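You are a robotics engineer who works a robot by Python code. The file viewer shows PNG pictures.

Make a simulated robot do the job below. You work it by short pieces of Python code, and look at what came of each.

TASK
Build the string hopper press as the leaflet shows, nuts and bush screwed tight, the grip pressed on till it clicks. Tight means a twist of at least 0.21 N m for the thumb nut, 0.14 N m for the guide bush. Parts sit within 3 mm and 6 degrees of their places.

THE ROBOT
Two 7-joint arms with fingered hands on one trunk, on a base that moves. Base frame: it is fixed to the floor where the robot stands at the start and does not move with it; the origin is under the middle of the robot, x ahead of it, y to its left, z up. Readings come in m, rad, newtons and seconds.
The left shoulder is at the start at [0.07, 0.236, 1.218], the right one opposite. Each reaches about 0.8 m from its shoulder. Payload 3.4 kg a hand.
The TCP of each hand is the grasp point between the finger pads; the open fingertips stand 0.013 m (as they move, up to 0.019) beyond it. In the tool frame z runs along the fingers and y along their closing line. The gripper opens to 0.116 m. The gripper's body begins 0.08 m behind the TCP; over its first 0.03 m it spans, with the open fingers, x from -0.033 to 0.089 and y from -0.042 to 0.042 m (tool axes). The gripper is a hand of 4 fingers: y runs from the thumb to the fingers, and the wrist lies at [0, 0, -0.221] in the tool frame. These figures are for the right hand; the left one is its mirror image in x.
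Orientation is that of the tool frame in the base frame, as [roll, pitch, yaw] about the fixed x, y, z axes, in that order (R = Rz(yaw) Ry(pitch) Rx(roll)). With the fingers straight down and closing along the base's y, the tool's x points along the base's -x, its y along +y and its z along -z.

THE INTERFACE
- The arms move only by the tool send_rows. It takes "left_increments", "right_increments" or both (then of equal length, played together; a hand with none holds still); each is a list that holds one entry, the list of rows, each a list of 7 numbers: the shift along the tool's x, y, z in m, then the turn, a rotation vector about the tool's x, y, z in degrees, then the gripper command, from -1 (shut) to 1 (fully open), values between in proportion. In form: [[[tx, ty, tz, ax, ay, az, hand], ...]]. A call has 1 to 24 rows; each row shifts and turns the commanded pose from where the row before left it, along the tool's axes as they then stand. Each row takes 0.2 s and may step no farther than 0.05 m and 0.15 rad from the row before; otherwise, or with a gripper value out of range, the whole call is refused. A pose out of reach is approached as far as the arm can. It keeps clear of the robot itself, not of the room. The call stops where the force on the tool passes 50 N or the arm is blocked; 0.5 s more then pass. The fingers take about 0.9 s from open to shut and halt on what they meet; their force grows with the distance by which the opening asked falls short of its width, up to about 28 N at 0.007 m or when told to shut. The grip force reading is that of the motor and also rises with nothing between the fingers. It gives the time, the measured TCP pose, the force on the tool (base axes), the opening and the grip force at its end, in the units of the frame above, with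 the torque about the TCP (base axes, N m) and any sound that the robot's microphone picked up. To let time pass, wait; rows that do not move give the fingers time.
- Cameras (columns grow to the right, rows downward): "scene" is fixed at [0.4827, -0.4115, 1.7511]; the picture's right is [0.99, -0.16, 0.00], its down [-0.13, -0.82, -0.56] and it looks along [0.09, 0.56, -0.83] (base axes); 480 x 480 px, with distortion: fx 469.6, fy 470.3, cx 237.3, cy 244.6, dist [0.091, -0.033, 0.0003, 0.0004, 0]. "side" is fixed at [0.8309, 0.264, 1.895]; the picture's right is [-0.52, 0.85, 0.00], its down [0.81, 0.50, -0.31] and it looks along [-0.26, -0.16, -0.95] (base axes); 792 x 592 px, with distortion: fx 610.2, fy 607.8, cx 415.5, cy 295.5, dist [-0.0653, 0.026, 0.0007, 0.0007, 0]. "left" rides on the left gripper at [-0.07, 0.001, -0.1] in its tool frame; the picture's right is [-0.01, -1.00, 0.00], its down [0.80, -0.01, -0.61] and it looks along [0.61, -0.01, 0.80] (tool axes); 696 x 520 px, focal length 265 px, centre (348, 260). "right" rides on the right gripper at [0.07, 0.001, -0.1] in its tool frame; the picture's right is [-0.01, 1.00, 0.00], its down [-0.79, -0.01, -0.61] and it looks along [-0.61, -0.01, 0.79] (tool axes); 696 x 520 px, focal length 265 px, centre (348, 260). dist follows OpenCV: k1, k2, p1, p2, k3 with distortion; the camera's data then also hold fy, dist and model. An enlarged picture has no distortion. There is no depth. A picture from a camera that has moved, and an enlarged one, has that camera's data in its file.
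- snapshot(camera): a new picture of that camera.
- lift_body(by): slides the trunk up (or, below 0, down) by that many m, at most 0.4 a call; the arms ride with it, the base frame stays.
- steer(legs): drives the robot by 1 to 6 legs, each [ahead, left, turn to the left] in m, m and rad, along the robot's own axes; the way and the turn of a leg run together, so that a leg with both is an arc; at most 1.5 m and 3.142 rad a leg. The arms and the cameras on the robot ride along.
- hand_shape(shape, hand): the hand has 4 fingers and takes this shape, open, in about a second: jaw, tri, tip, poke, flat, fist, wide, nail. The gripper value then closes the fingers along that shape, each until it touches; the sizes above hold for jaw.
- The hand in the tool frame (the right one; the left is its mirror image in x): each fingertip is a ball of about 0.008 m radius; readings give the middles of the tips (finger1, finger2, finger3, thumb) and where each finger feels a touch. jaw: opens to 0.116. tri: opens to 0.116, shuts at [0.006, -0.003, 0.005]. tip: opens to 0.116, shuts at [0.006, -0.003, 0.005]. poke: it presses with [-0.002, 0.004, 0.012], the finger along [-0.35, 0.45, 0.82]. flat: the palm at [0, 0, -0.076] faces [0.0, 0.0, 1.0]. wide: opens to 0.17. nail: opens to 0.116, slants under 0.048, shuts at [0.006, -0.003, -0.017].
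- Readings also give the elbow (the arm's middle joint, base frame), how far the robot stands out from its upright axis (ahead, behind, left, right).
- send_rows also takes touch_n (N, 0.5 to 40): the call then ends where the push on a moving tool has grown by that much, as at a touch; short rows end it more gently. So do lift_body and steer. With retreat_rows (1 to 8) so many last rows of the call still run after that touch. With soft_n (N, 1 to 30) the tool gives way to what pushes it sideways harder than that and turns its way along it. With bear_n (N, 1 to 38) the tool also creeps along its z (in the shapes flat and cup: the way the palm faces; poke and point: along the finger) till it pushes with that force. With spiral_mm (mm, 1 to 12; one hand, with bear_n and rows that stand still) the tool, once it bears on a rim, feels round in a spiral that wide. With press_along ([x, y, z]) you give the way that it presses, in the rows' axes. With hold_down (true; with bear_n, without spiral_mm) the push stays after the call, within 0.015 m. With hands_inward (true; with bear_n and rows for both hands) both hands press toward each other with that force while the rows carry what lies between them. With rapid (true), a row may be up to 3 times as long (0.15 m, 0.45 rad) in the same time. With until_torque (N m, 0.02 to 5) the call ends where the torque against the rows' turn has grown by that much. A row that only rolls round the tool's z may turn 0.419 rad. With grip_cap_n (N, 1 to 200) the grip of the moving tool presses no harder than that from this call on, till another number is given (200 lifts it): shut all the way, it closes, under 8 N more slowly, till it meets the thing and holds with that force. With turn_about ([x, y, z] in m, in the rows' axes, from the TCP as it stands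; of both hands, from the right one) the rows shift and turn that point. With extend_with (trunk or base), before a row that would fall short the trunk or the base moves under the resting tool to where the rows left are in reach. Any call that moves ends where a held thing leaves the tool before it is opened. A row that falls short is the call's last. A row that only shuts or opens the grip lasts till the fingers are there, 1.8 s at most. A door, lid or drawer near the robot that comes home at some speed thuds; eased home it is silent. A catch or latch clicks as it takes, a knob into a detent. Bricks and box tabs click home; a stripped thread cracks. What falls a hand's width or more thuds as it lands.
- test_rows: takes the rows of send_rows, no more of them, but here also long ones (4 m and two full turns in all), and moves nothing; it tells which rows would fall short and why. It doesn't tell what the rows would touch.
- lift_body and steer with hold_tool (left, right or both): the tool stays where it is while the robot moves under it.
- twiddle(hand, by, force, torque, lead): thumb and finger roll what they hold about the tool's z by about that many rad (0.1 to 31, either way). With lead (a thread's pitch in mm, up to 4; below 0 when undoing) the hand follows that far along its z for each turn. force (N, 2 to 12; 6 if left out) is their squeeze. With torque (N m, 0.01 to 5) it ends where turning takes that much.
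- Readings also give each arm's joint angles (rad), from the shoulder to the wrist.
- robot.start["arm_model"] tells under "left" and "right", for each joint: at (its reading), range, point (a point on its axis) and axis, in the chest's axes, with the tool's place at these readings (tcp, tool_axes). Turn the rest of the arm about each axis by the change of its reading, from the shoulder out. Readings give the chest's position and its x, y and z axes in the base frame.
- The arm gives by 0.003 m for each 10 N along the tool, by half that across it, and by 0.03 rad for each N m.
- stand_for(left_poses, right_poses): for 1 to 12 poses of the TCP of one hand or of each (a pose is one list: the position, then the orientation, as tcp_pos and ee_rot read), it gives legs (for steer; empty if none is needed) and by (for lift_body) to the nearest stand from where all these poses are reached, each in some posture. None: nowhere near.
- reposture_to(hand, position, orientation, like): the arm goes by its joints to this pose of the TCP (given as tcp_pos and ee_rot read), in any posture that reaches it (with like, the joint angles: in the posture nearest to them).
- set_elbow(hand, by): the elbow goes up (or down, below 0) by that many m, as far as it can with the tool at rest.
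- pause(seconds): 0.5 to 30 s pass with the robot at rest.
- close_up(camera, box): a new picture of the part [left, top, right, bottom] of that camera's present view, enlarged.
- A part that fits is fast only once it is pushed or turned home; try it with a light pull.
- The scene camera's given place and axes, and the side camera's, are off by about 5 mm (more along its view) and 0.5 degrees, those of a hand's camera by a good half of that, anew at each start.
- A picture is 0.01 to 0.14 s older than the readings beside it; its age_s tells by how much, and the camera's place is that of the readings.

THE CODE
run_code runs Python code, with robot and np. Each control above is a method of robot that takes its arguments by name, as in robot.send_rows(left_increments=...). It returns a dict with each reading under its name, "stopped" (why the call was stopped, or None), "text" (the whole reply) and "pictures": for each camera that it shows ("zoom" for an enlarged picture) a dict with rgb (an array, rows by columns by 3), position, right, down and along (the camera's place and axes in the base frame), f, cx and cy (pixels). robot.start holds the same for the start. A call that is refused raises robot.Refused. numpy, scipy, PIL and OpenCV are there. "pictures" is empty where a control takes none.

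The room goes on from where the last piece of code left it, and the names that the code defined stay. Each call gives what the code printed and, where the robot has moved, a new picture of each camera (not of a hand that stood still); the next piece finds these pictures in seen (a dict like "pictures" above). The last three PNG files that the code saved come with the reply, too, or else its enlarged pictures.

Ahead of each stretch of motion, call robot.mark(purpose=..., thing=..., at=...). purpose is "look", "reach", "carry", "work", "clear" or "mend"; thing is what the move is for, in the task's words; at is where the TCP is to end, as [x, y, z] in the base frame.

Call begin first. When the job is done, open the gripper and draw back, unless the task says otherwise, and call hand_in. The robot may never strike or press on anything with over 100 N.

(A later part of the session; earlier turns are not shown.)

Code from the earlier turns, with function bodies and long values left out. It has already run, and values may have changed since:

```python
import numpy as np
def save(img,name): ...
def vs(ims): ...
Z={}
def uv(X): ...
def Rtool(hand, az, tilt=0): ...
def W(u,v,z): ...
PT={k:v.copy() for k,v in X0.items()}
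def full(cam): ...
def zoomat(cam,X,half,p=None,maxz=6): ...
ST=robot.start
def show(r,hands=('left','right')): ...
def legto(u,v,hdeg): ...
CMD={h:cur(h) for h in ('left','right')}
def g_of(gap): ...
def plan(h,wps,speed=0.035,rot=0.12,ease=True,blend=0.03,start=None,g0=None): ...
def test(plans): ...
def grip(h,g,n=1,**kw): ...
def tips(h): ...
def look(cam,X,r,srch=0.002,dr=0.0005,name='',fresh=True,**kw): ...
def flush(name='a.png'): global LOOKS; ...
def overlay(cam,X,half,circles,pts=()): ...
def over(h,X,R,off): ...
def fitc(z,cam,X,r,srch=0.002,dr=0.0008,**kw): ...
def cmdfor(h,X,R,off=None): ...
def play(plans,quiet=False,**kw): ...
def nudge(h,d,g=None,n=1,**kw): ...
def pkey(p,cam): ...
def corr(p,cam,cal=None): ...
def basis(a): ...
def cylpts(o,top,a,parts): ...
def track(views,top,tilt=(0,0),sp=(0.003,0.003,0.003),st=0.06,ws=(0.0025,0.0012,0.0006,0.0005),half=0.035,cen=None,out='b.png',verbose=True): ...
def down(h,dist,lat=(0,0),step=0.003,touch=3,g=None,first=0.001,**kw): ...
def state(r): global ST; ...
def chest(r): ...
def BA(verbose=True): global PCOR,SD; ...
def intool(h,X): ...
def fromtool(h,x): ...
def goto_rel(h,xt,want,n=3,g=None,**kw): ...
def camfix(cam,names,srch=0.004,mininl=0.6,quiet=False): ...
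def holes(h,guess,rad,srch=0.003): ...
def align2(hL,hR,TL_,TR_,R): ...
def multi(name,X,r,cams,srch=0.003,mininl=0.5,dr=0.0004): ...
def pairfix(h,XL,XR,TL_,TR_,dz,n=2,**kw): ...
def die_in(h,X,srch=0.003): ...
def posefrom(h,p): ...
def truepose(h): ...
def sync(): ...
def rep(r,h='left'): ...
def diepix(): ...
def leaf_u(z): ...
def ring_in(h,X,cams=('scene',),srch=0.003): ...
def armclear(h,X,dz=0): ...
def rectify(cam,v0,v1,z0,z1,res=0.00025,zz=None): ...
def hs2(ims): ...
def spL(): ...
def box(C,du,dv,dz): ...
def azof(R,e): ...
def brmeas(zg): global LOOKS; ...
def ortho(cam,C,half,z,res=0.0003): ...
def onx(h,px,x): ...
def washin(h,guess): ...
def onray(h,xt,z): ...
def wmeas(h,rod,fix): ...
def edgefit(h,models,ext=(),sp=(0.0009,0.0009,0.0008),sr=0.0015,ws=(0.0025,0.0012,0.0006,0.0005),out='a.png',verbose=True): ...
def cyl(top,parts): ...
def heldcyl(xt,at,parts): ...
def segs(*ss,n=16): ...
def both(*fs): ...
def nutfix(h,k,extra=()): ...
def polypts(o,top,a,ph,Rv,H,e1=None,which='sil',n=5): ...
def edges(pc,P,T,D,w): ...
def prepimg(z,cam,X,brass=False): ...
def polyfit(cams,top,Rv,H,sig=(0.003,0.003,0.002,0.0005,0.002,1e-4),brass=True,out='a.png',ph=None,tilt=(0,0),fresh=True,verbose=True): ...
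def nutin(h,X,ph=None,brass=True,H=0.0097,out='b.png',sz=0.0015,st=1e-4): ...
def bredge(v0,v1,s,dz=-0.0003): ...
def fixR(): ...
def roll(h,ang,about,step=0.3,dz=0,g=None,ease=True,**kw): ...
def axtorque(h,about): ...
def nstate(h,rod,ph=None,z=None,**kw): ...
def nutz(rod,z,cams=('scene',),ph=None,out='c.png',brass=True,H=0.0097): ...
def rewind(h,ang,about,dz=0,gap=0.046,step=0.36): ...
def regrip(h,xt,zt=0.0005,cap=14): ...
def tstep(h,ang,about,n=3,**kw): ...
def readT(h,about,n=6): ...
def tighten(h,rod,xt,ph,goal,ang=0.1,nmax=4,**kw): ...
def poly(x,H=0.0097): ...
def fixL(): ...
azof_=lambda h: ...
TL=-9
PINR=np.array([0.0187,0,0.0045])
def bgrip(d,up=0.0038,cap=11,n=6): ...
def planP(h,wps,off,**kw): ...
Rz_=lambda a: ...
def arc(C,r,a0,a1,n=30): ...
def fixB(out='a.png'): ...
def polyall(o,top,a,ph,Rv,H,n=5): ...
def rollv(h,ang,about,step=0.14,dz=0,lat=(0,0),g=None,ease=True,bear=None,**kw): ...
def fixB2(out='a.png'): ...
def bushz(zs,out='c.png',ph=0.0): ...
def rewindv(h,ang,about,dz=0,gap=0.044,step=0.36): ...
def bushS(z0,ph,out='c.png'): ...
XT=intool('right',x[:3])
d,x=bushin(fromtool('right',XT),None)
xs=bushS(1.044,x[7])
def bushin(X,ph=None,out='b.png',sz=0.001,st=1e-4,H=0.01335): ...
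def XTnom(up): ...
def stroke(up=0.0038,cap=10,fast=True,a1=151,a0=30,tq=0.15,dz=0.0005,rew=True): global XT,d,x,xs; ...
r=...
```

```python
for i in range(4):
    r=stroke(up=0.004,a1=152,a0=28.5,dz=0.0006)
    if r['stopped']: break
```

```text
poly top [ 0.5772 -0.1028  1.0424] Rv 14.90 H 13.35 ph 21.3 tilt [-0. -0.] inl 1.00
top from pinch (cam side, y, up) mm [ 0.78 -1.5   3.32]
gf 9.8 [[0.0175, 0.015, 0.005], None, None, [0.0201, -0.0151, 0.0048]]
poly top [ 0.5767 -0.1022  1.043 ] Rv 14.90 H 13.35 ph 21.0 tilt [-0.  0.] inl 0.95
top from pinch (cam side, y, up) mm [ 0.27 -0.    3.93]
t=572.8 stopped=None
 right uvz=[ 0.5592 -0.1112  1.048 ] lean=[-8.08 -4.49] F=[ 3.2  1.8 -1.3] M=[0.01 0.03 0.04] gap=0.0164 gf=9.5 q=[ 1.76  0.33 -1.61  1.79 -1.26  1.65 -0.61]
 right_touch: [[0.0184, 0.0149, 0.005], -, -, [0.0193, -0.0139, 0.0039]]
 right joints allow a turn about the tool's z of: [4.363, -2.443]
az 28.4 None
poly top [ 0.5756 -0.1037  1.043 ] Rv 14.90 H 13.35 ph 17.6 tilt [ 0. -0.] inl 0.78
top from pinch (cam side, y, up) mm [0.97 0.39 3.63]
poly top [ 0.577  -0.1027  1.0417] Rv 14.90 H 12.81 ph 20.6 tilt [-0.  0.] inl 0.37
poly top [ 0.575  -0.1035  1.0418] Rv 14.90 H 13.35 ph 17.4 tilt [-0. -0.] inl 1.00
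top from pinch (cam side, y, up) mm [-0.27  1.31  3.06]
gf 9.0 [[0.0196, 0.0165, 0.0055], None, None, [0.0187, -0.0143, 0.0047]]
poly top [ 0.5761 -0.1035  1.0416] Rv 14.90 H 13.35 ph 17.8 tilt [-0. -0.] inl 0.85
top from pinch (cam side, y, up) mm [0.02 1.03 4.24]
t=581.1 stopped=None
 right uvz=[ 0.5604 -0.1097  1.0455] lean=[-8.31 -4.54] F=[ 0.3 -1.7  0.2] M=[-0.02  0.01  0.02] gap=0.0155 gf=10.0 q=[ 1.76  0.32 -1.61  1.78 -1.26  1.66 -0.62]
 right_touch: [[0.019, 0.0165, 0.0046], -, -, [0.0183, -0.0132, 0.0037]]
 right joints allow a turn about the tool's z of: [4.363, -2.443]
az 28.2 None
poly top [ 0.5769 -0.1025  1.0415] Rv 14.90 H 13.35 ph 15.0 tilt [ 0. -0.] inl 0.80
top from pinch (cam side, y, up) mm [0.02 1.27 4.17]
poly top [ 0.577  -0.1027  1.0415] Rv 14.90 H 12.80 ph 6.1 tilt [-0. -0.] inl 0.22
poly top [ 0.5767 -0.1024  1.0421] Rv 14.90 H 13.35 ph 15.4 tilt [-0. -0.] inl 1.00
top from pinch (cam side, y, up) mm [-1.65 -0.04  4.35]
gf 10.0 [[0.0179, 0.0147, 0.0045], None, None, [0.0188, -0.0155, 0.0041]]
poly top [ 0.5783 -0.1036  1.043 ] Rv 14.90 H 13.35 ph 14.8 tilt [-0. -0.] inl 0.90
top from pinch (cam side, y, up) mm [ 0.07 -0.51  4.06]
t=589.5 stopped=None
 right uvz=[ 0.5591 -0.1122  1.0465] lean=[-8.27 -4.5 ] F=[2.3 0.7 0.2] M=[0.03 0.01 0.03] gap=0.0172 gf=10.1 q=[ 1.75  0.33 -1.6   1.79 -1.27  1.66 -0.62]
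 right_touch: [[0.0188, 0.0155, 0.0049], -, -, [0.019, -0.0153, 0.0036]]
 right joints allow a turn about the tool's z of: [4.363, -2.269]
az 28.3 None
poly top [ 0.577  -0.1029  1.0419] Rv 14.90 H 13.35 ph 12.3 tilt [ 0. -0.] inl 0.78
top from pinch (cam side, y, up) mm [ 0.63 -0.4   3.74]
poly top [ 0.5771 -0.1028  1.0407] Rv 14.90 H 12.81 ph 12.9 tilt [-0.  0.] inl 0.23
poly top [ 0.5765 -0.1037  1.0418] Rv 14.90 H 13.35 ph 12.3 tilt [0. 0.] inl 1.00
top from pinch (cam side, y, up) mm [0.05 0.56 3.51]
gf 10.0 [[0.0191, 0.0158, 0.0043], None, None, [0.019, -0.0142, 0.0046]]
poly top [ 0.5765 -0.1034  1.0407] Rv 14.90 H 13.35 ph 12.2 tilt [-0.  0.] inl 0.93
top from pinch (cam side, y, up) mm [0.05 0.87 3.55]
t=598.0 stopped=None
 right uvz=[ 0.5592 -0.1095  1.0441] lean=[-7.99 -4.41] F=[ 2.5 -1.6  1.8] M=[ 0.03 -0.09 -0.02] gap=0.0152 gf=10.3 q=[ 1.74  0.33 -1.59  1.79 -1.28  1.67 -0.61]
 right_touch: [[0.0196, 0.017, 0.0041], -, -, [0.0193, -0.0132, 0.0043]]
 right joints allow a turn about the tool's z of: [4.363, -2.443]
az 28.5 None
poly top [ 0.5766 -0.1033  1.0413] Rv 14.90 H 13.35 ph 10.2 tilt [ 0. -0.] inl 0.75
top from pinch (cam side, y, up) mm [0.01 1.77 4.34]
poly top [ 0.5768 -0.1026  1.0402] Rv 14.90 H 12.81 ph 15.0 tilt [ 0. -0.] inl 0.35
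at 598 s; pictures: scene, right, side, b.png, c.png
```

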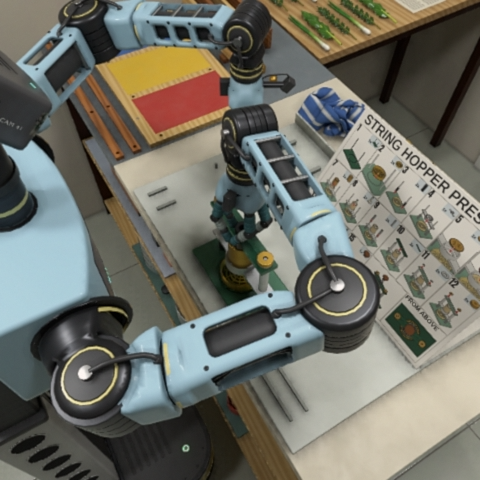

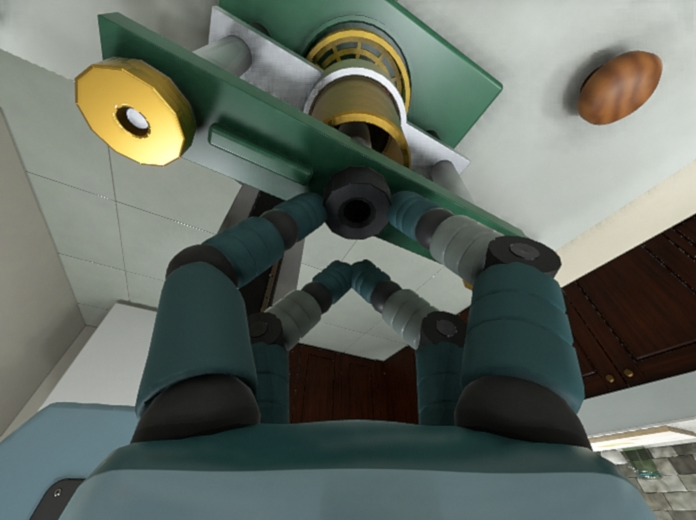

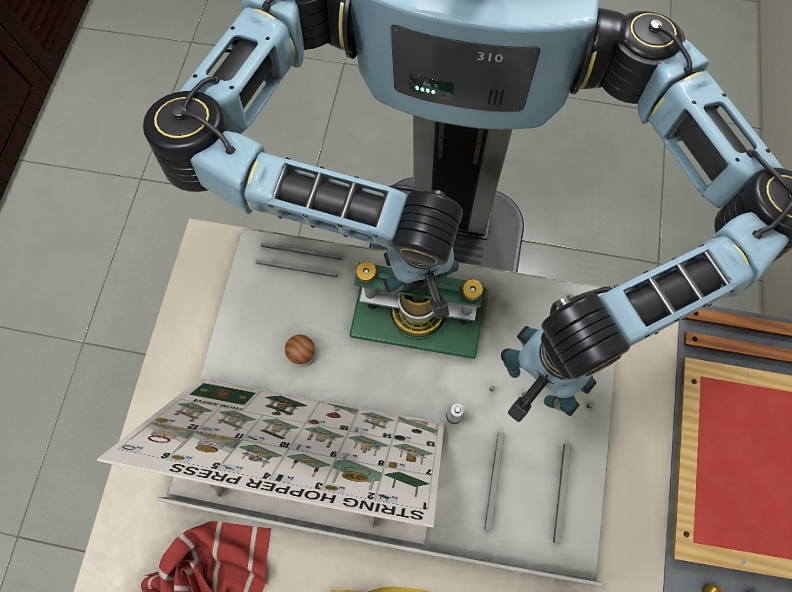

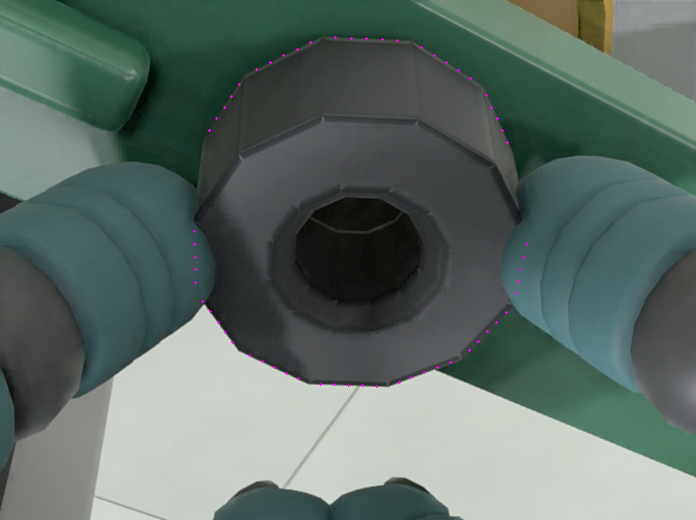

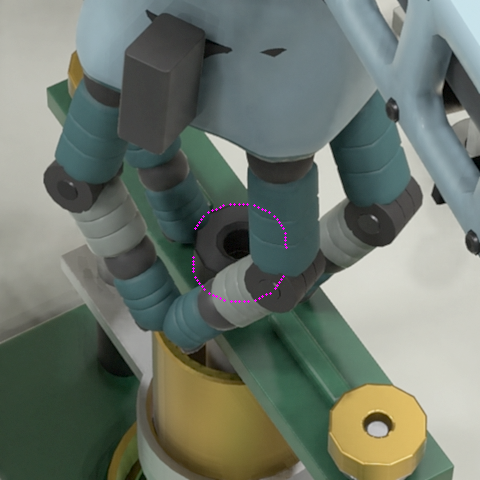

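```python
for i in range(2):
    r=stroke(up=0.0037,cap=12,a1=148,a0=31.5,dz=0.0004,fast=False,tq=0.11)
    print('T',axtorque('right',XT))
    if r['stopped']: break
```

```text
poly top [ 0.5756 -0.1039  1.0406] Rv 14.90 H 13.35 ph 9.9 tilt [ 0. -0.] inl 0.95
top from pinch (cam side, y, up) mm [-1.08 -0.53  4.12]
gf 11.6 [[0.0188, 0.0146, 0.0034], None, None, [0.0176, -0.0169, 0.0041]]
poly top [ 0.5769 -0.1036  1.0404] Rv 14.90 H 13.35 ph 9.7 tilt [-0. -0.] inl 0.85
top from pinch (cam side, y, up) mm [ 0.15 -0.64  3.49]
t=608.7 stopped=None
 right uvz=[ 0.5619 -0.1127  1.0457] lean=[-7.75 -4.82] F=[1.3 0.7 0.6] M=[-0.   -0.01  0.02] gap=0.0173 gf=12.4 q=[ 1.72  0.33 -1.58  1.79 -1.3   1.68 -0.66]
 right_touch: [[0.0187, 0.0134, 0.0042], -, -, [0.0174, -0.0148, 0.0041]]
 right joints allow a turn about the tool's z of: [4.363, -2.269]
az 31.5 None
poly top [ 0.5759 -0.1029  1.0402] Rv 14.90 H 13.35 ph 15.6 tilt [0. 0.] inl 0.77
top from pinch (cam side, y, up) mm [ 0.41 -0.32  3.4 ]
poly top [ 0.577  -0.1027  1.0395] Rv 14.90 H 12.80 ph 17.7 tilt [-0.  0.] inl 0.45
T 0.023290288164804784
poly top [ 0.5773 -0.1036  1.0399] Rv 14.90 H 13.35 ph 16.0 tilt [0. 0.] inl 1.00
top from pinch (cam side, y, up) mm [0.24 1.84 2.88]
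gf 12.1 [[0.0188, 0.014, 0.0037], None, None, [0.0177, -0.0163, 0.0035]]
poly top [ 0.5772 -0.1033  1.0397] Rv 14.90 H 13.35 ph 15.8 tilt [-0. -0.] inl 0.85
top from pinch (cam side, y, up) mm [-0.29 -0.65  3.45]
t=619.4 stopped=stopped in row 23 (right hand): the torque grew by the amount asked; the commanded pose is now the measured one
 right uvz=[ 0.5632 -0.1135  1.0459] lean=[-7.68 -5.72] F=[-0.2 -0.3  0.7] M=[0.01 0.02 0.08] gap=0.0173 gf=11.9 q=[ 1.72  0.32 -1.57  1.78 -1.3   1.7  -0.75]
 right_touch: [[0.0187, 0.0136, 0.0035], -, -, [0.0177, -0.0153, 0.0046]]
 right joints allow a turn about the tool's z of: [4.538, -2.269]
 stopped in row 23 (right hand): the torque grew by the amount asked; the commanded pose is now the measured one
az 36.6 None
poly top [ 0.5772 -0.1034  1.0402] Rv 14.90 H 13.35 ph 0.6 tilt [-0.  0.] inl 0.75
top from pinch (cam side, y, up) mm [-0.33 -0.59  3.35]
poly top [ 0.577  -0.1027  1.0392] Rv 14.90 H 12.80 ph 28.3 tilt [ 0. -0.] inl 0.48
T 0.0820006481006562
at 619 s; pictures: scene, right, side, b.png, c.png
```

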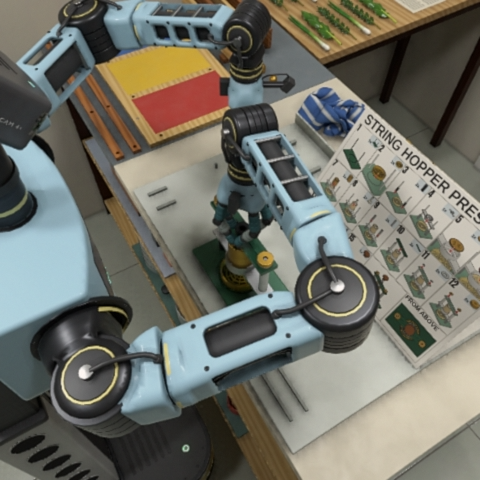

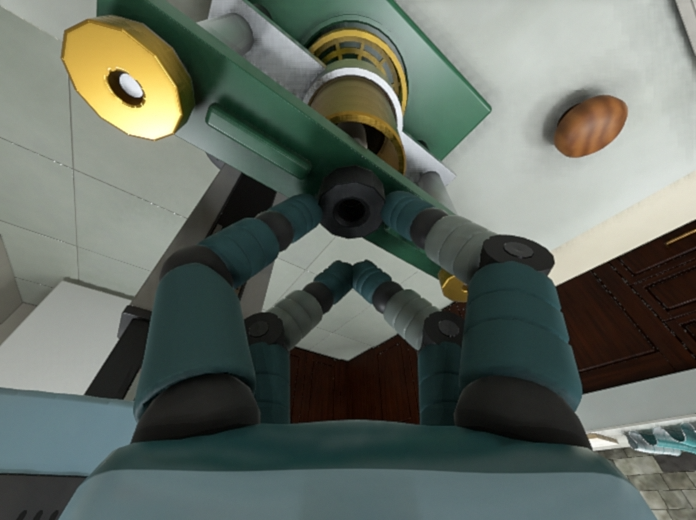

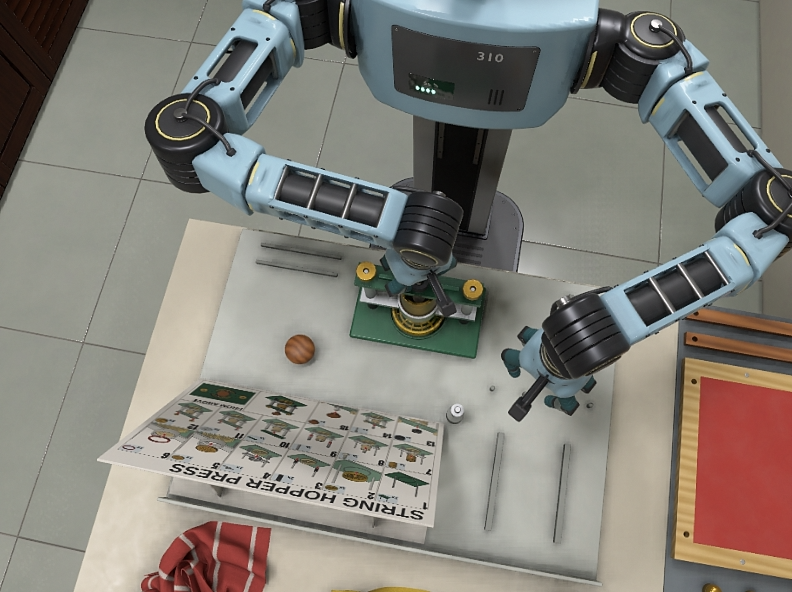

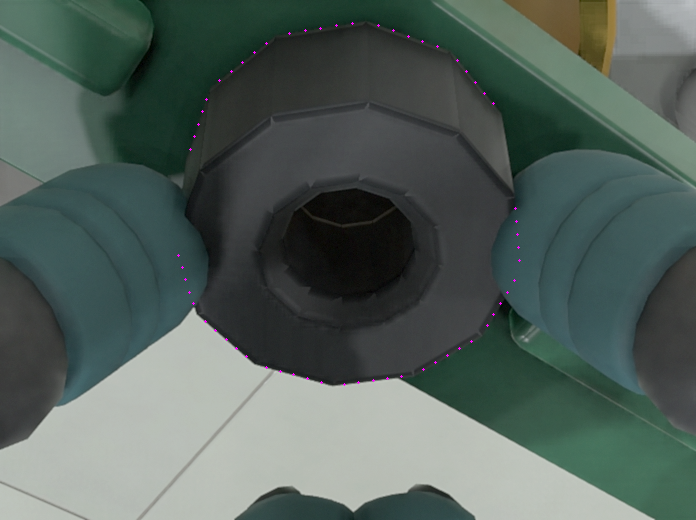

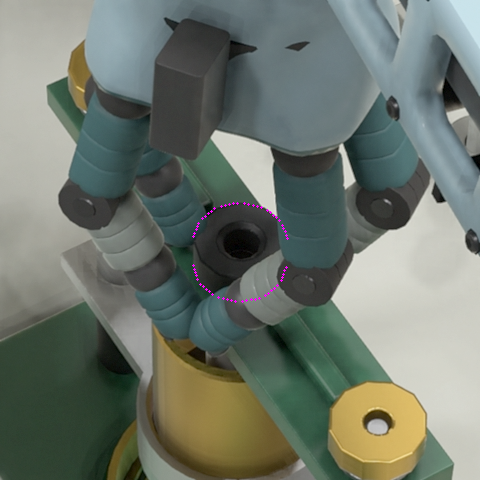

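```python
up=0.0039
XT=XTnom(0.0036)
r=rewindv('right',np.radians(77-azof_('right')),XT,dz=0,gap=0.042,step=0.25);assert not r['stopped']
d,x=bushin(fromtool('right',XT),x[7])
assert np.linalg.norm(d[:2])<0.0045 and 0<d[2]<0.008
r=bgrip(d,up,cap=15,n=7)
d,x=bushin(fromtool('right',XTnom(up)),x[7]);XT=intool('right',x[:3])
show(ST,['right'])
def axT(h,about):
    F=np.array(ST.get(h+'_mean force',ST[h+'_force']));M=np.array(ST[h+'_moment']);rr=CMD[h][1]@np.array(about)
    return M[2]-np.cross(rr,F)[2]
def tstepv(ang,n=3):
    global d,x
    dn=Rtool('right',0,TL).T@np.array([0,0,-1.0]);a0=azof_('right');ph=x[7]
    rows=[[0,0,0,*map(float,np.degrees(dn*ang/n)),-1]]*n+[[0,0,0,0,0,0,-1]]*2
    r=state(robot.send_rows(right_increments=[rows],turn_about=[float(a) for a in XT]));sync()
    d,x=bushin(fromtool('right',XT),ph-ang*0.6)
    print('hand %.1f bush %.1f T %.3f'%(a0-azof_('right'),np.degrees(ph-x[7]),axT('right',XT)),ST['right_mean force'],ST['right_grasp_force'],ST.get('right_touch'),r.get('sound'),r['stopped'])
    return axT('right',XT)
if ST['right_grasp_force']>9: T=tstepv(0.13)
```

```text
poly top [ 0.5768 -0.1024  1.0388] Rv 14.90 H 13.35 ph 0.7 tilt [-0. -0.] inl 0.90
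top from pinch (cam side, y, up) mm [-0.06 -0.29  4.68]
gf 14.8 [[0.0177, 0.0144, 0.0044], None, None, [0.0193, -0.0146, 0.0045]]
poly top [ 0.5769 -0.1029  1.0402] Rv 14.90 H 13.35 ph 29.9 tilt [-0. -0.] inl 0.78
top from pinch (cam side, y, up) mm [ 0.16 -0.46  3.69]
t=624.3 stopped=None
 right uvz=[ 0.5738 -0.1212  1.0446] lean=[-2.16 -9.1 ] F=[-1.2  1.2  0.2] M=[-0.03 -0.01  0.04] gap=0.0162 gf=14.8 q=[ 1.71  0.31 -1.56  1.8  -1.41  1.76 -1.43]
 left_mean force: [0.08, 0.01, -0.06]
 right_mean force: [-0.08, -0.08, -0.18]
 right_touch: [[0.0177, 0.0144, 0.0044], -, -, [0.0193, -0.0146, 0.0045]]
 right joints allow a turn about the tool's z of: [5.061, -1.571]
poly top [ 0.5766 -0.1034  1.0401] Rv 14.90 H 13.35 ph 26.7 tilt [-0. -0.] inl 0.77
top from pinch (cam side, y, up) mm [ 0.14 -0.28  3.54]
hand 7.2 bush 3.1 T 0.190 [1.07, 1.37, -2.65] 14.8 [[0.019, 0.0152, 0.0045], None, None, [0.0195, -0.0152, 0.0048]] None None
at 626 s; pictures: scene, right, side, b.png
```

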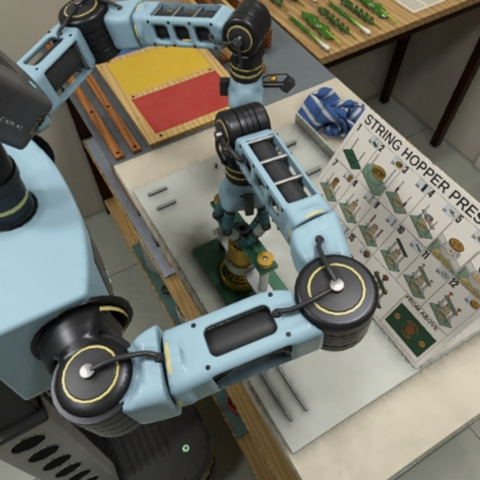

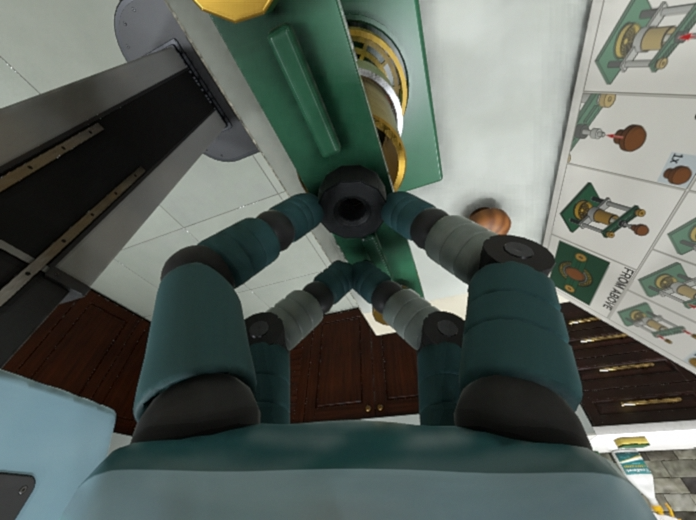

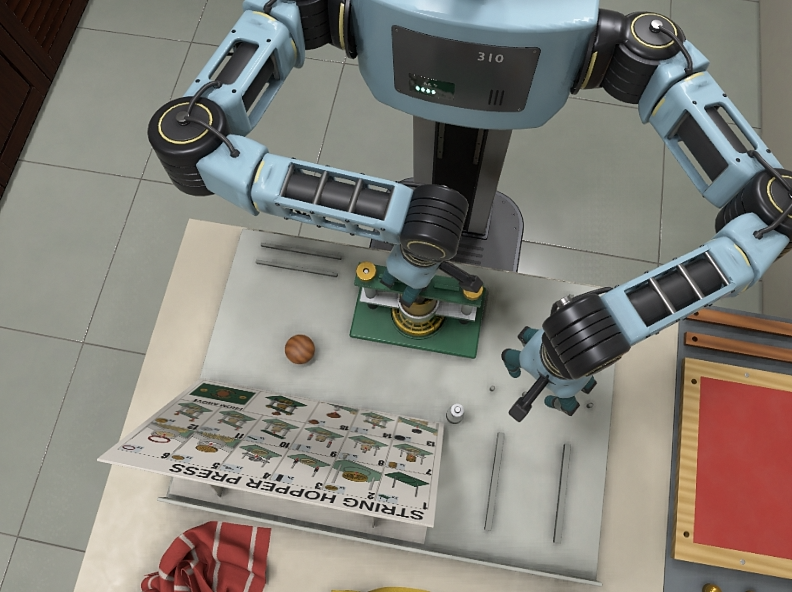

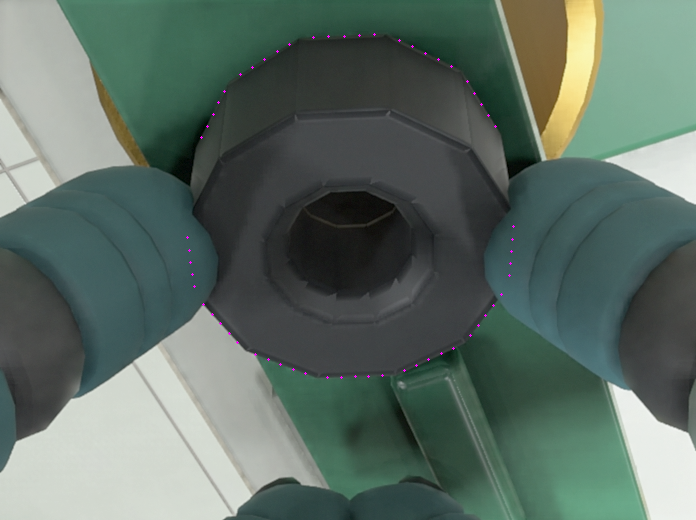

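```python
T=tstepv(0.06)
print(ST['right_moment'],ST['right_force'])
```

```text
poly top [ 0.5757 -0.1035  1.0391] Rv 14.90 H 13.35 ph 24.2 tilt [-0. -0.] inl 0.75
top from pinch (cam side, y, up) mm [ 0.18 -0.35  3.4 ]
hand 3.3 bush 2.5 T 0.183 [0.17, 2.25, -3.03] 15.1 [[0.0177, 0.0138, 0.0031], None, None, [0.0188, -0.0148, 0.0038]] None None
[-0.06, 0.0, 0.18] [0.6, 2.2, -2.1]
at 627 s; pictures: scene, right, side, b.png
```

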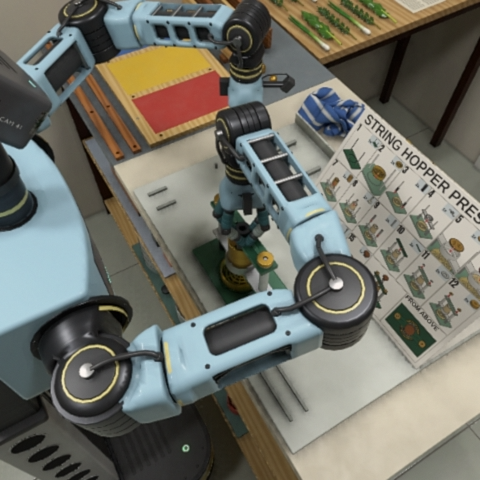

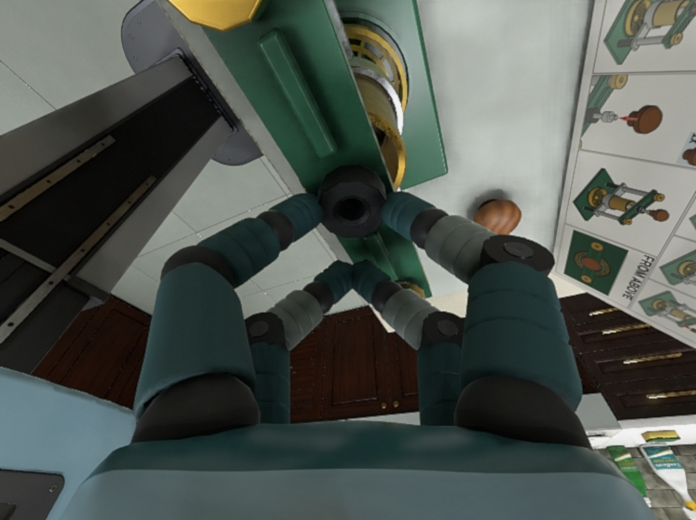

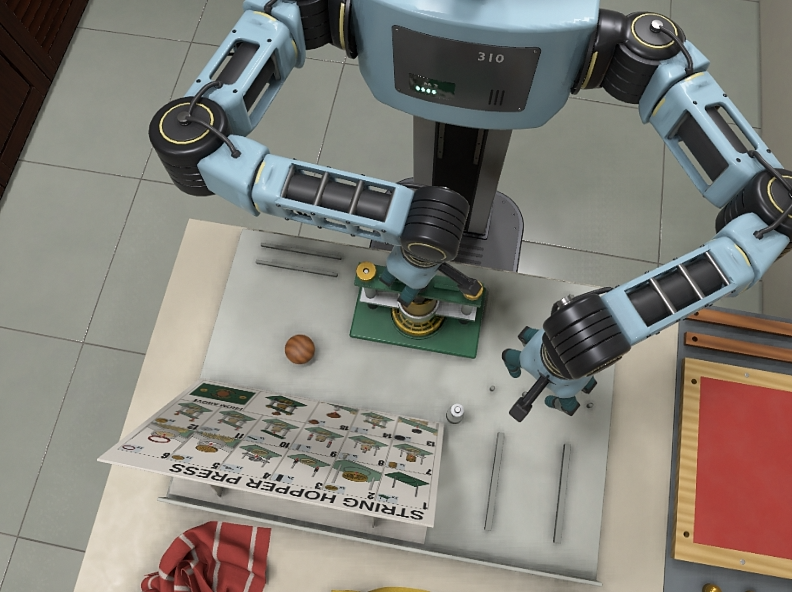

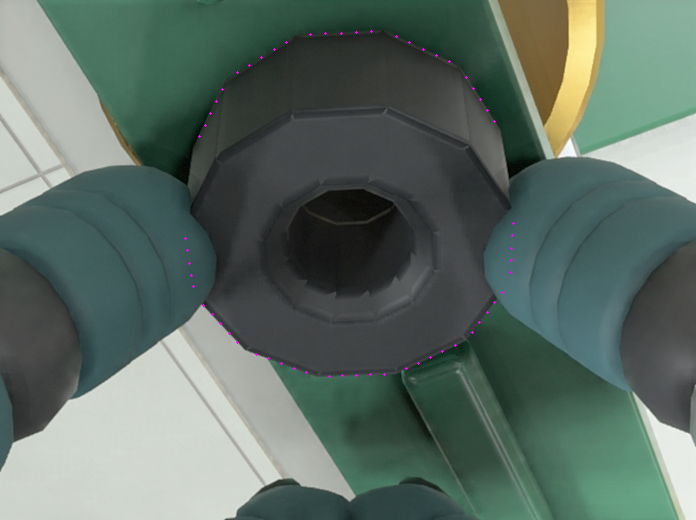

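```python
T=tstepv(0.1)
print(ST['right_moment'],ST['right_force'],ST['text'][-200:])
```

```text
poly top [ 0.5765 -0.1033  1.0408] Rv 14.90 H 13.35 ph 20.8 tilt [-0. -0.] inl 0.68
top from pinch (cam side, y, up) mm [-0.02 -0.26  3.43]
hand 5.8 bush 3.5 T 0.240 [1.74, 0.61, -1.12] 15.0 [[0.0178, 0.0153, 0.0035], None, None, [0.0192, -0.0148, 0.0038]] None None
[-0.05, -0.02, 0.21] [2.1, -0.3, -1.2] : [0.2092, -0.0182, 0.363]
stands out: [0.589, 0.263, 0.468, 0.341]
chest position: [0.2146, -0.0135, 1.2147]
chest axes: [[0.9354, 0.3535, -0.0039], [-0.3535, 0.9354, -0.0006], [0.0035, 0.0019, 1.0]]
at 628 s; pictures: scene, right, side, b.png
```

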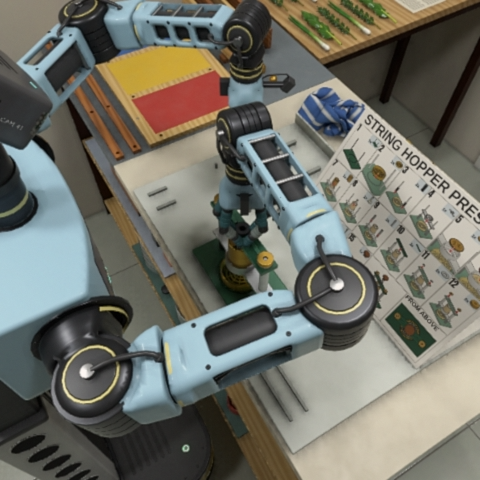

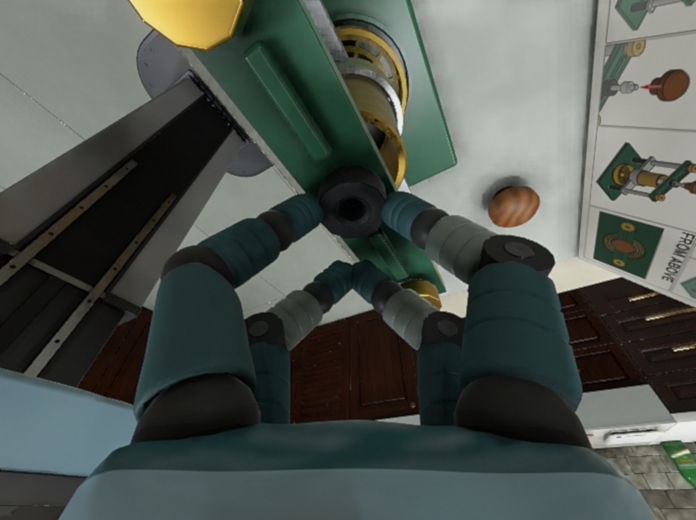

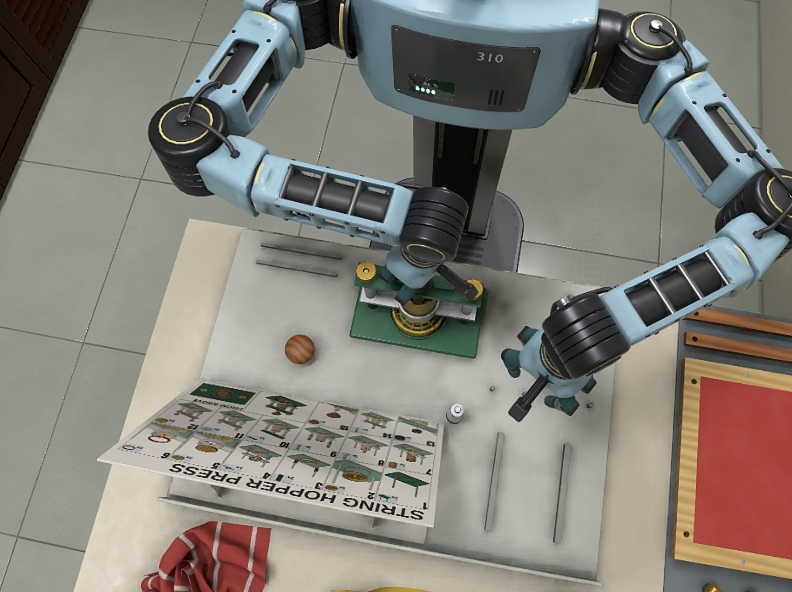

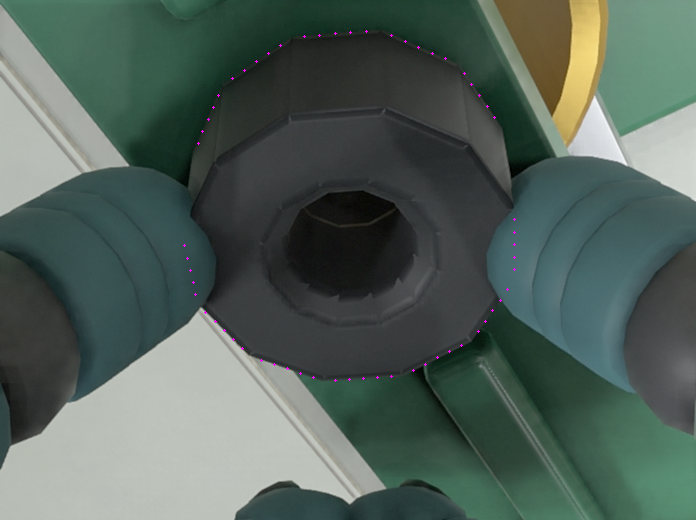

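```python
im=rectify('side',-0.02,-0.46,0.862,0.955,res=0.00023)
im2=rectify('scene',-0.2,-0.46,0.862,0.955,res=0.00016)
save(vs([im,im2]),'a.png')
full('right');full('left');full('scene');full('side')
KN=W(0.672,-0.297,0.885)
save(vs([hs2([zoomat('right',KN,0.04)['rgb'],zoomat('side',KN,0.04)['rgb']]),hs2([Z['kn_right']['rgb'],Z['kn_left']['rgb']])]),'b.png')
SP=PT['spindle']-[0,0,0.04]
save(hs2([zoomat('scene',SP,0.04)['rgb'],Z['sp_right']['rgb'] if 'sp_right' in Z else zoomat('side',SP,0.04)['rgb'],zoomat('left',SP,0.04)['rgb']]),'c.png')
print([k for k in Z if k.startswith(('sp','kn'))])
```

```text
['kn_side', 'kn_scene', 'kn_left', 'kn_right', 'sp_left', 'sp_right', 'sp_scene']
at 628 s; pictures: a.png, b.png, c.png
```

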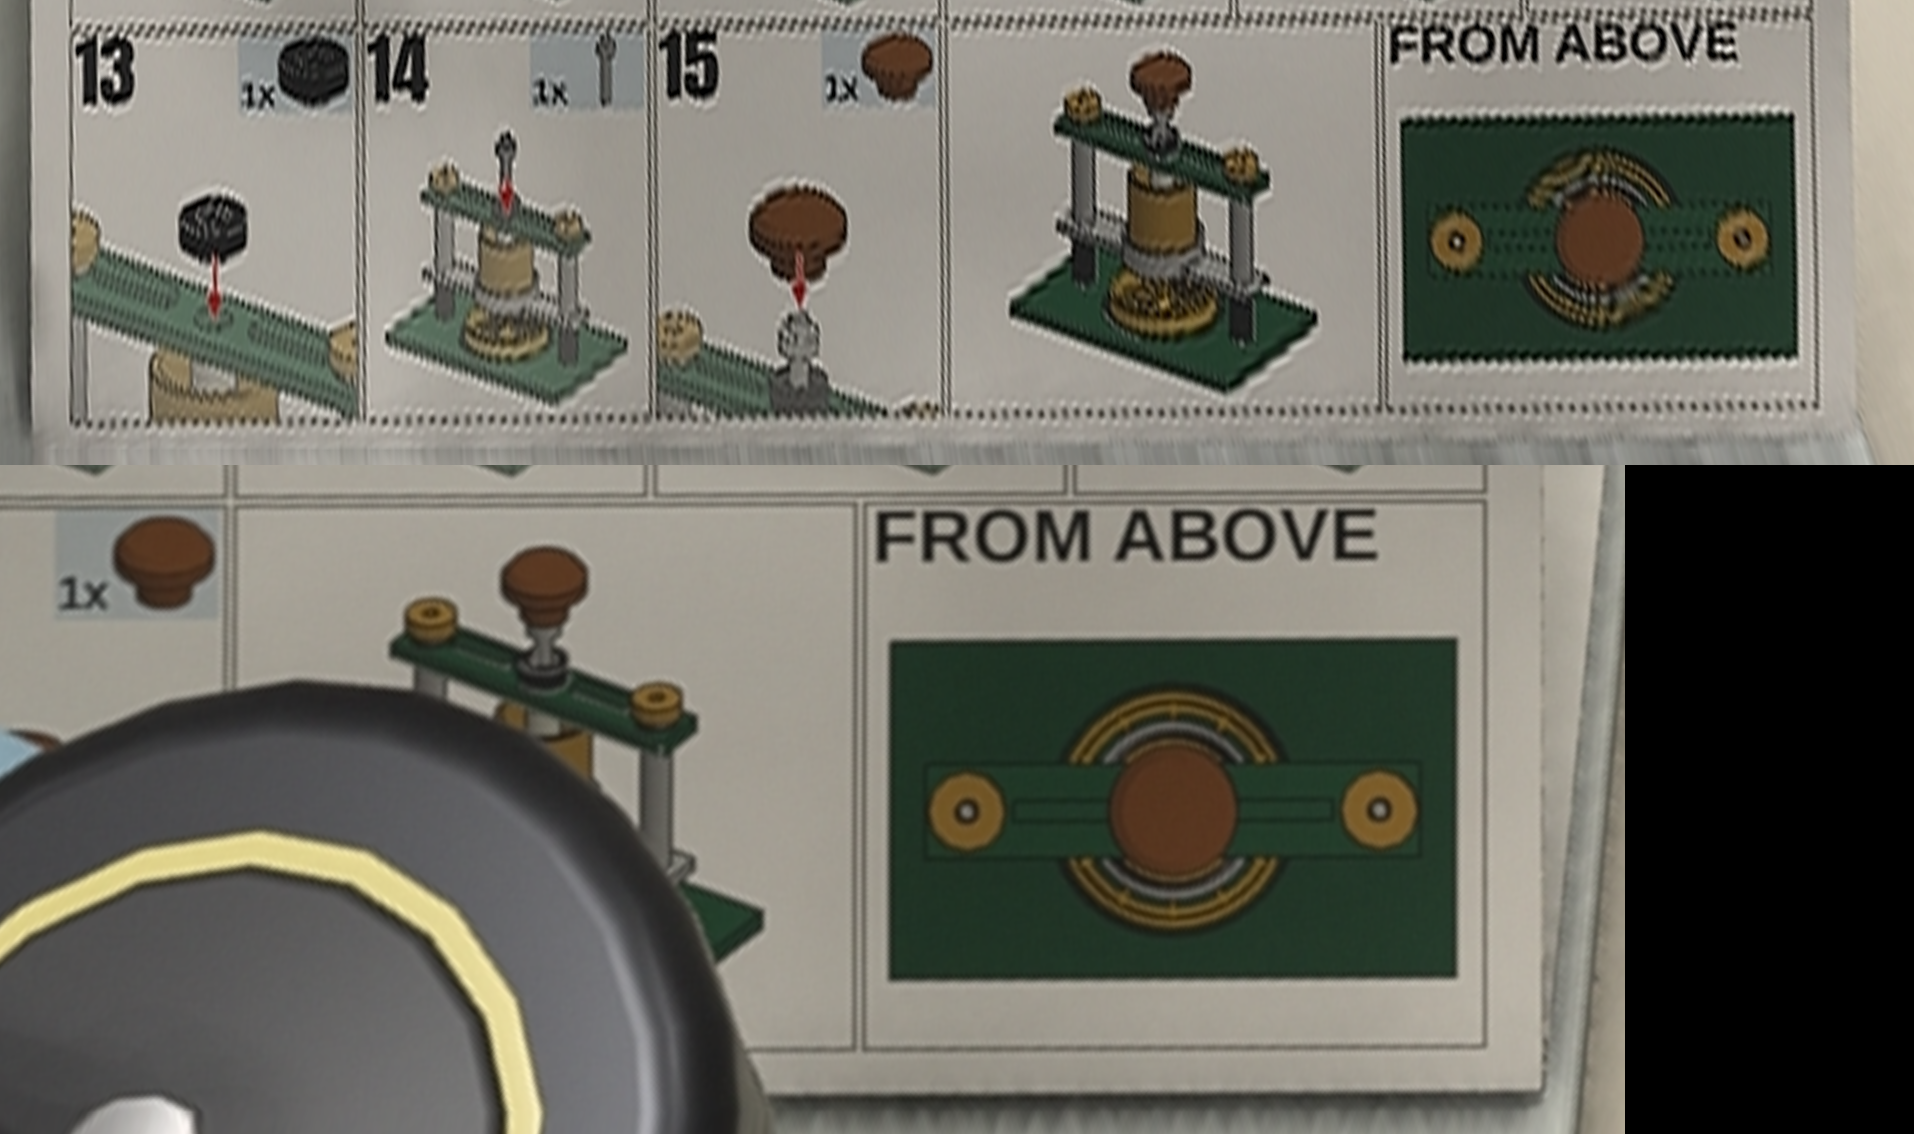

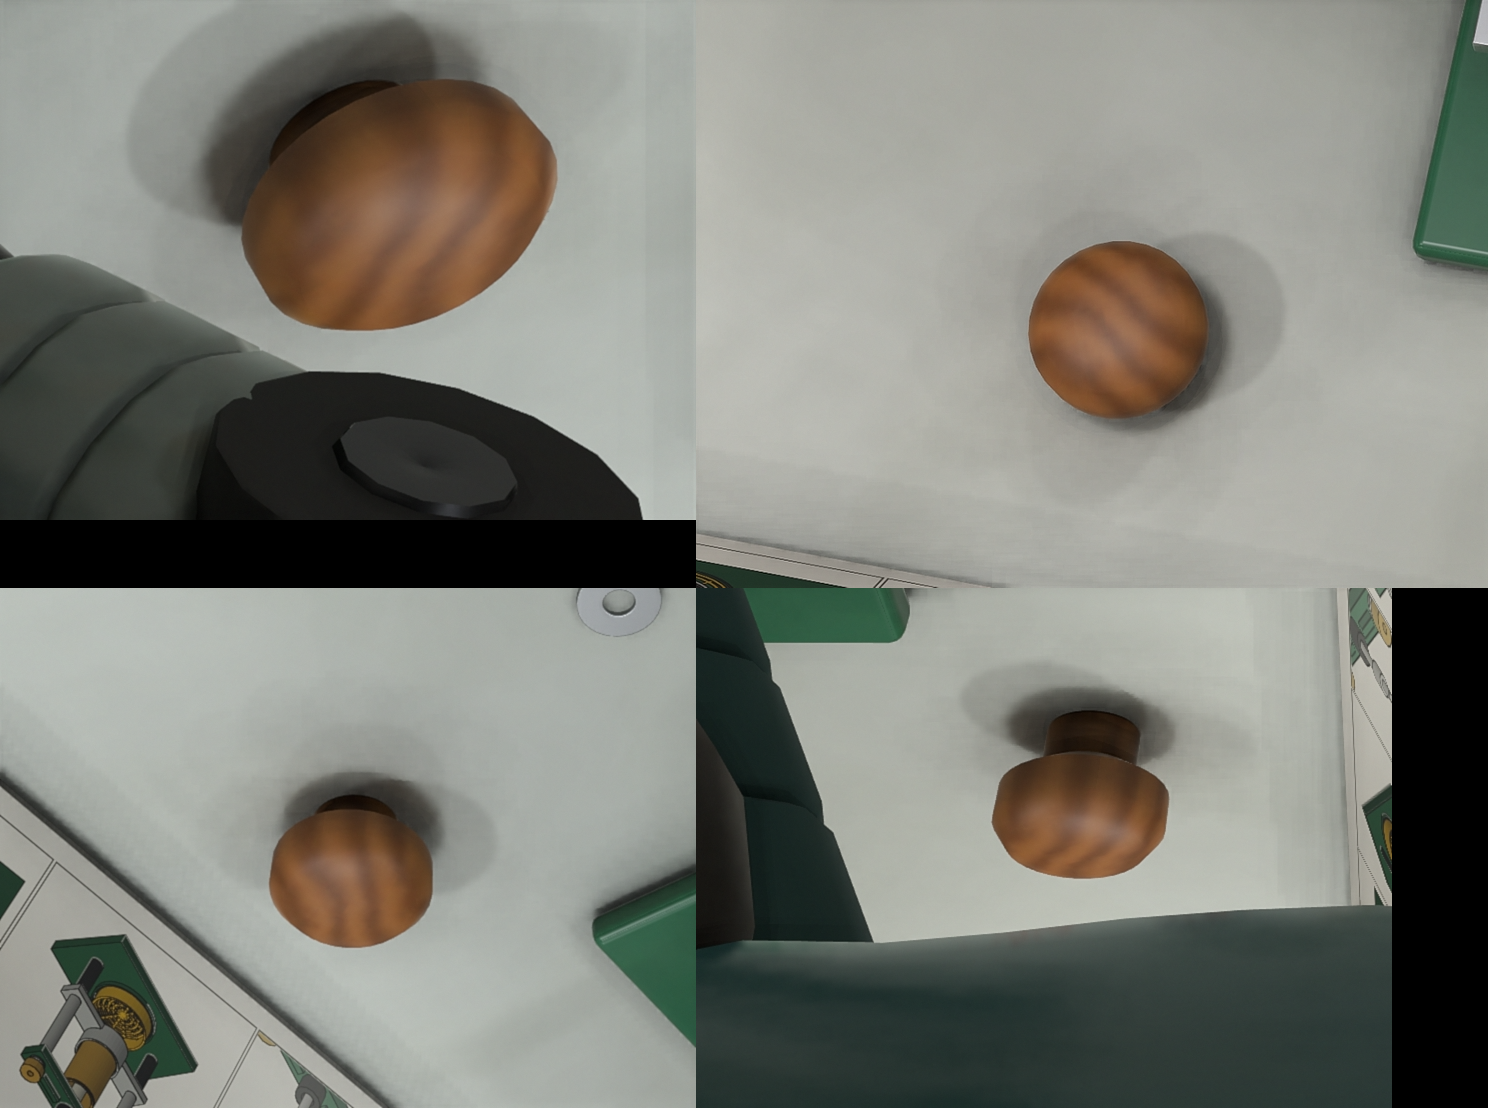

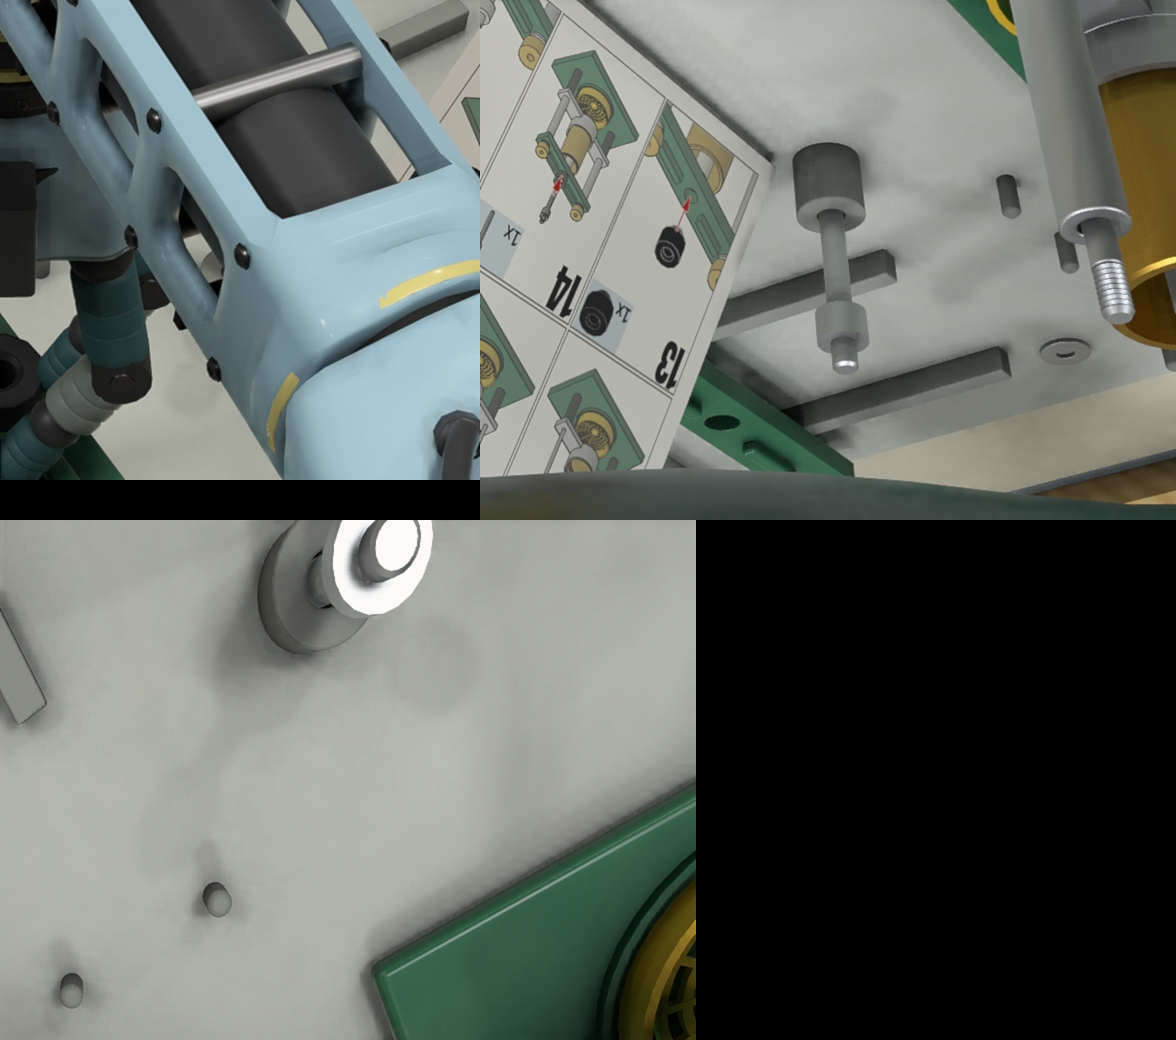

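```python
p,R=CMD['right']
g1=g_of(0.042)
RK=Rtool('right',0)
plR=[(p,R,g1)]+plan('right',[(p+[0,0,0.04],R,g1),(W(0.655,-0.265,1.075),Rtool('right',12,-2),g_of(0.07)),(W(0.668,-0.297,0.985),RK,g_of(0.085))],speed=0.028,rot=0.13,g0=g1,blend=0.025)
for q,Rq,g in plR: print(uv(q),round(np.degrees(np.arctan2(*uv(Rq[:,0])[1::-1]))),round(g,2))
PINL=np.array([-0.0187,0,0.0045])
RS=Rtool('left',-30)
SPT=PT['spindle'].copy()
plL=plan('left',[(SPT+[0,0,0.07]-RS@PINL+W(-0.004,0.008,0),RS,g_of(0.04)),(SPT+[0,0,0.02]-RS@PINL,RS,g_of(0.04))],speed=0.025,blend=0.025)
for q,Rq,g in plL: print(uv(q))
test({'right':plR,'left':plL})
```

```text
[ 0.5681 -0.1188  1.0449] 61 -0.28
[ 0.5681 -0.1188  1.0579] 61 -0.28
[ 0.5702 -0.1224  1.0791] 61 -0.28
[ 0.5797 -0.1385  1.0836] 54 -0.21
[ 0.5919 -0.1589  1.0822] 47 -0.14
[ 0.6041 -0.1794  1.0808] 41 -0.08
[ 0.6162 -0.1998  1.0794] 34 -0.01
[ 0.6284 -0.2203  1.078 ] 27 0.06
[ 0.6406 -0.2407  1.0766] 20 0.13
[ 0.6514 -0.2593  1.0717] 13 0.19
[ 0.6578 -0.2719  1.0552] 9 0.26
[ 0.6613 -0.2806  1.031 ] 6 0.33
[ 0.6648 -0.2892  1.0068] 3 0.4
[ 0.6671 -0.2948  0.9911] 1 0.45
[ 0.668 -0.297  0.985] 0 0.47
[0.6972 0.076  1.068 ]
[0.7034 0.057  1.0554]
[0.7096 0.038  1.0429]
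[0.7157 0.0194 1.0301]
[0.7202 0.0063 1.0134]
[0.7228 0.0002 0.9918]
[ 0.724  -0.0022  0.9767]
[ 0.7244 -0.0031  0.9709]
right (15 rows): every row is in reach
right fingertips at the last pose, as now bent (base frame): [[0.753, -0.048, 0.981], [0.712, -0.047, 0.981], [0.709, -0.038, 0.981], [0.738, -0.011, 0.981]]
left (8 rows): every row is in reach
left fingertips at the last pose, as now bent (base frame): [[0.698, 0.285, 0.965], [0.661, 0.291, 0.965], [0.652, 0.232, 0.965], [0.689, 0.226, 0.965]]
at 628 s; pictures: scene, side
```

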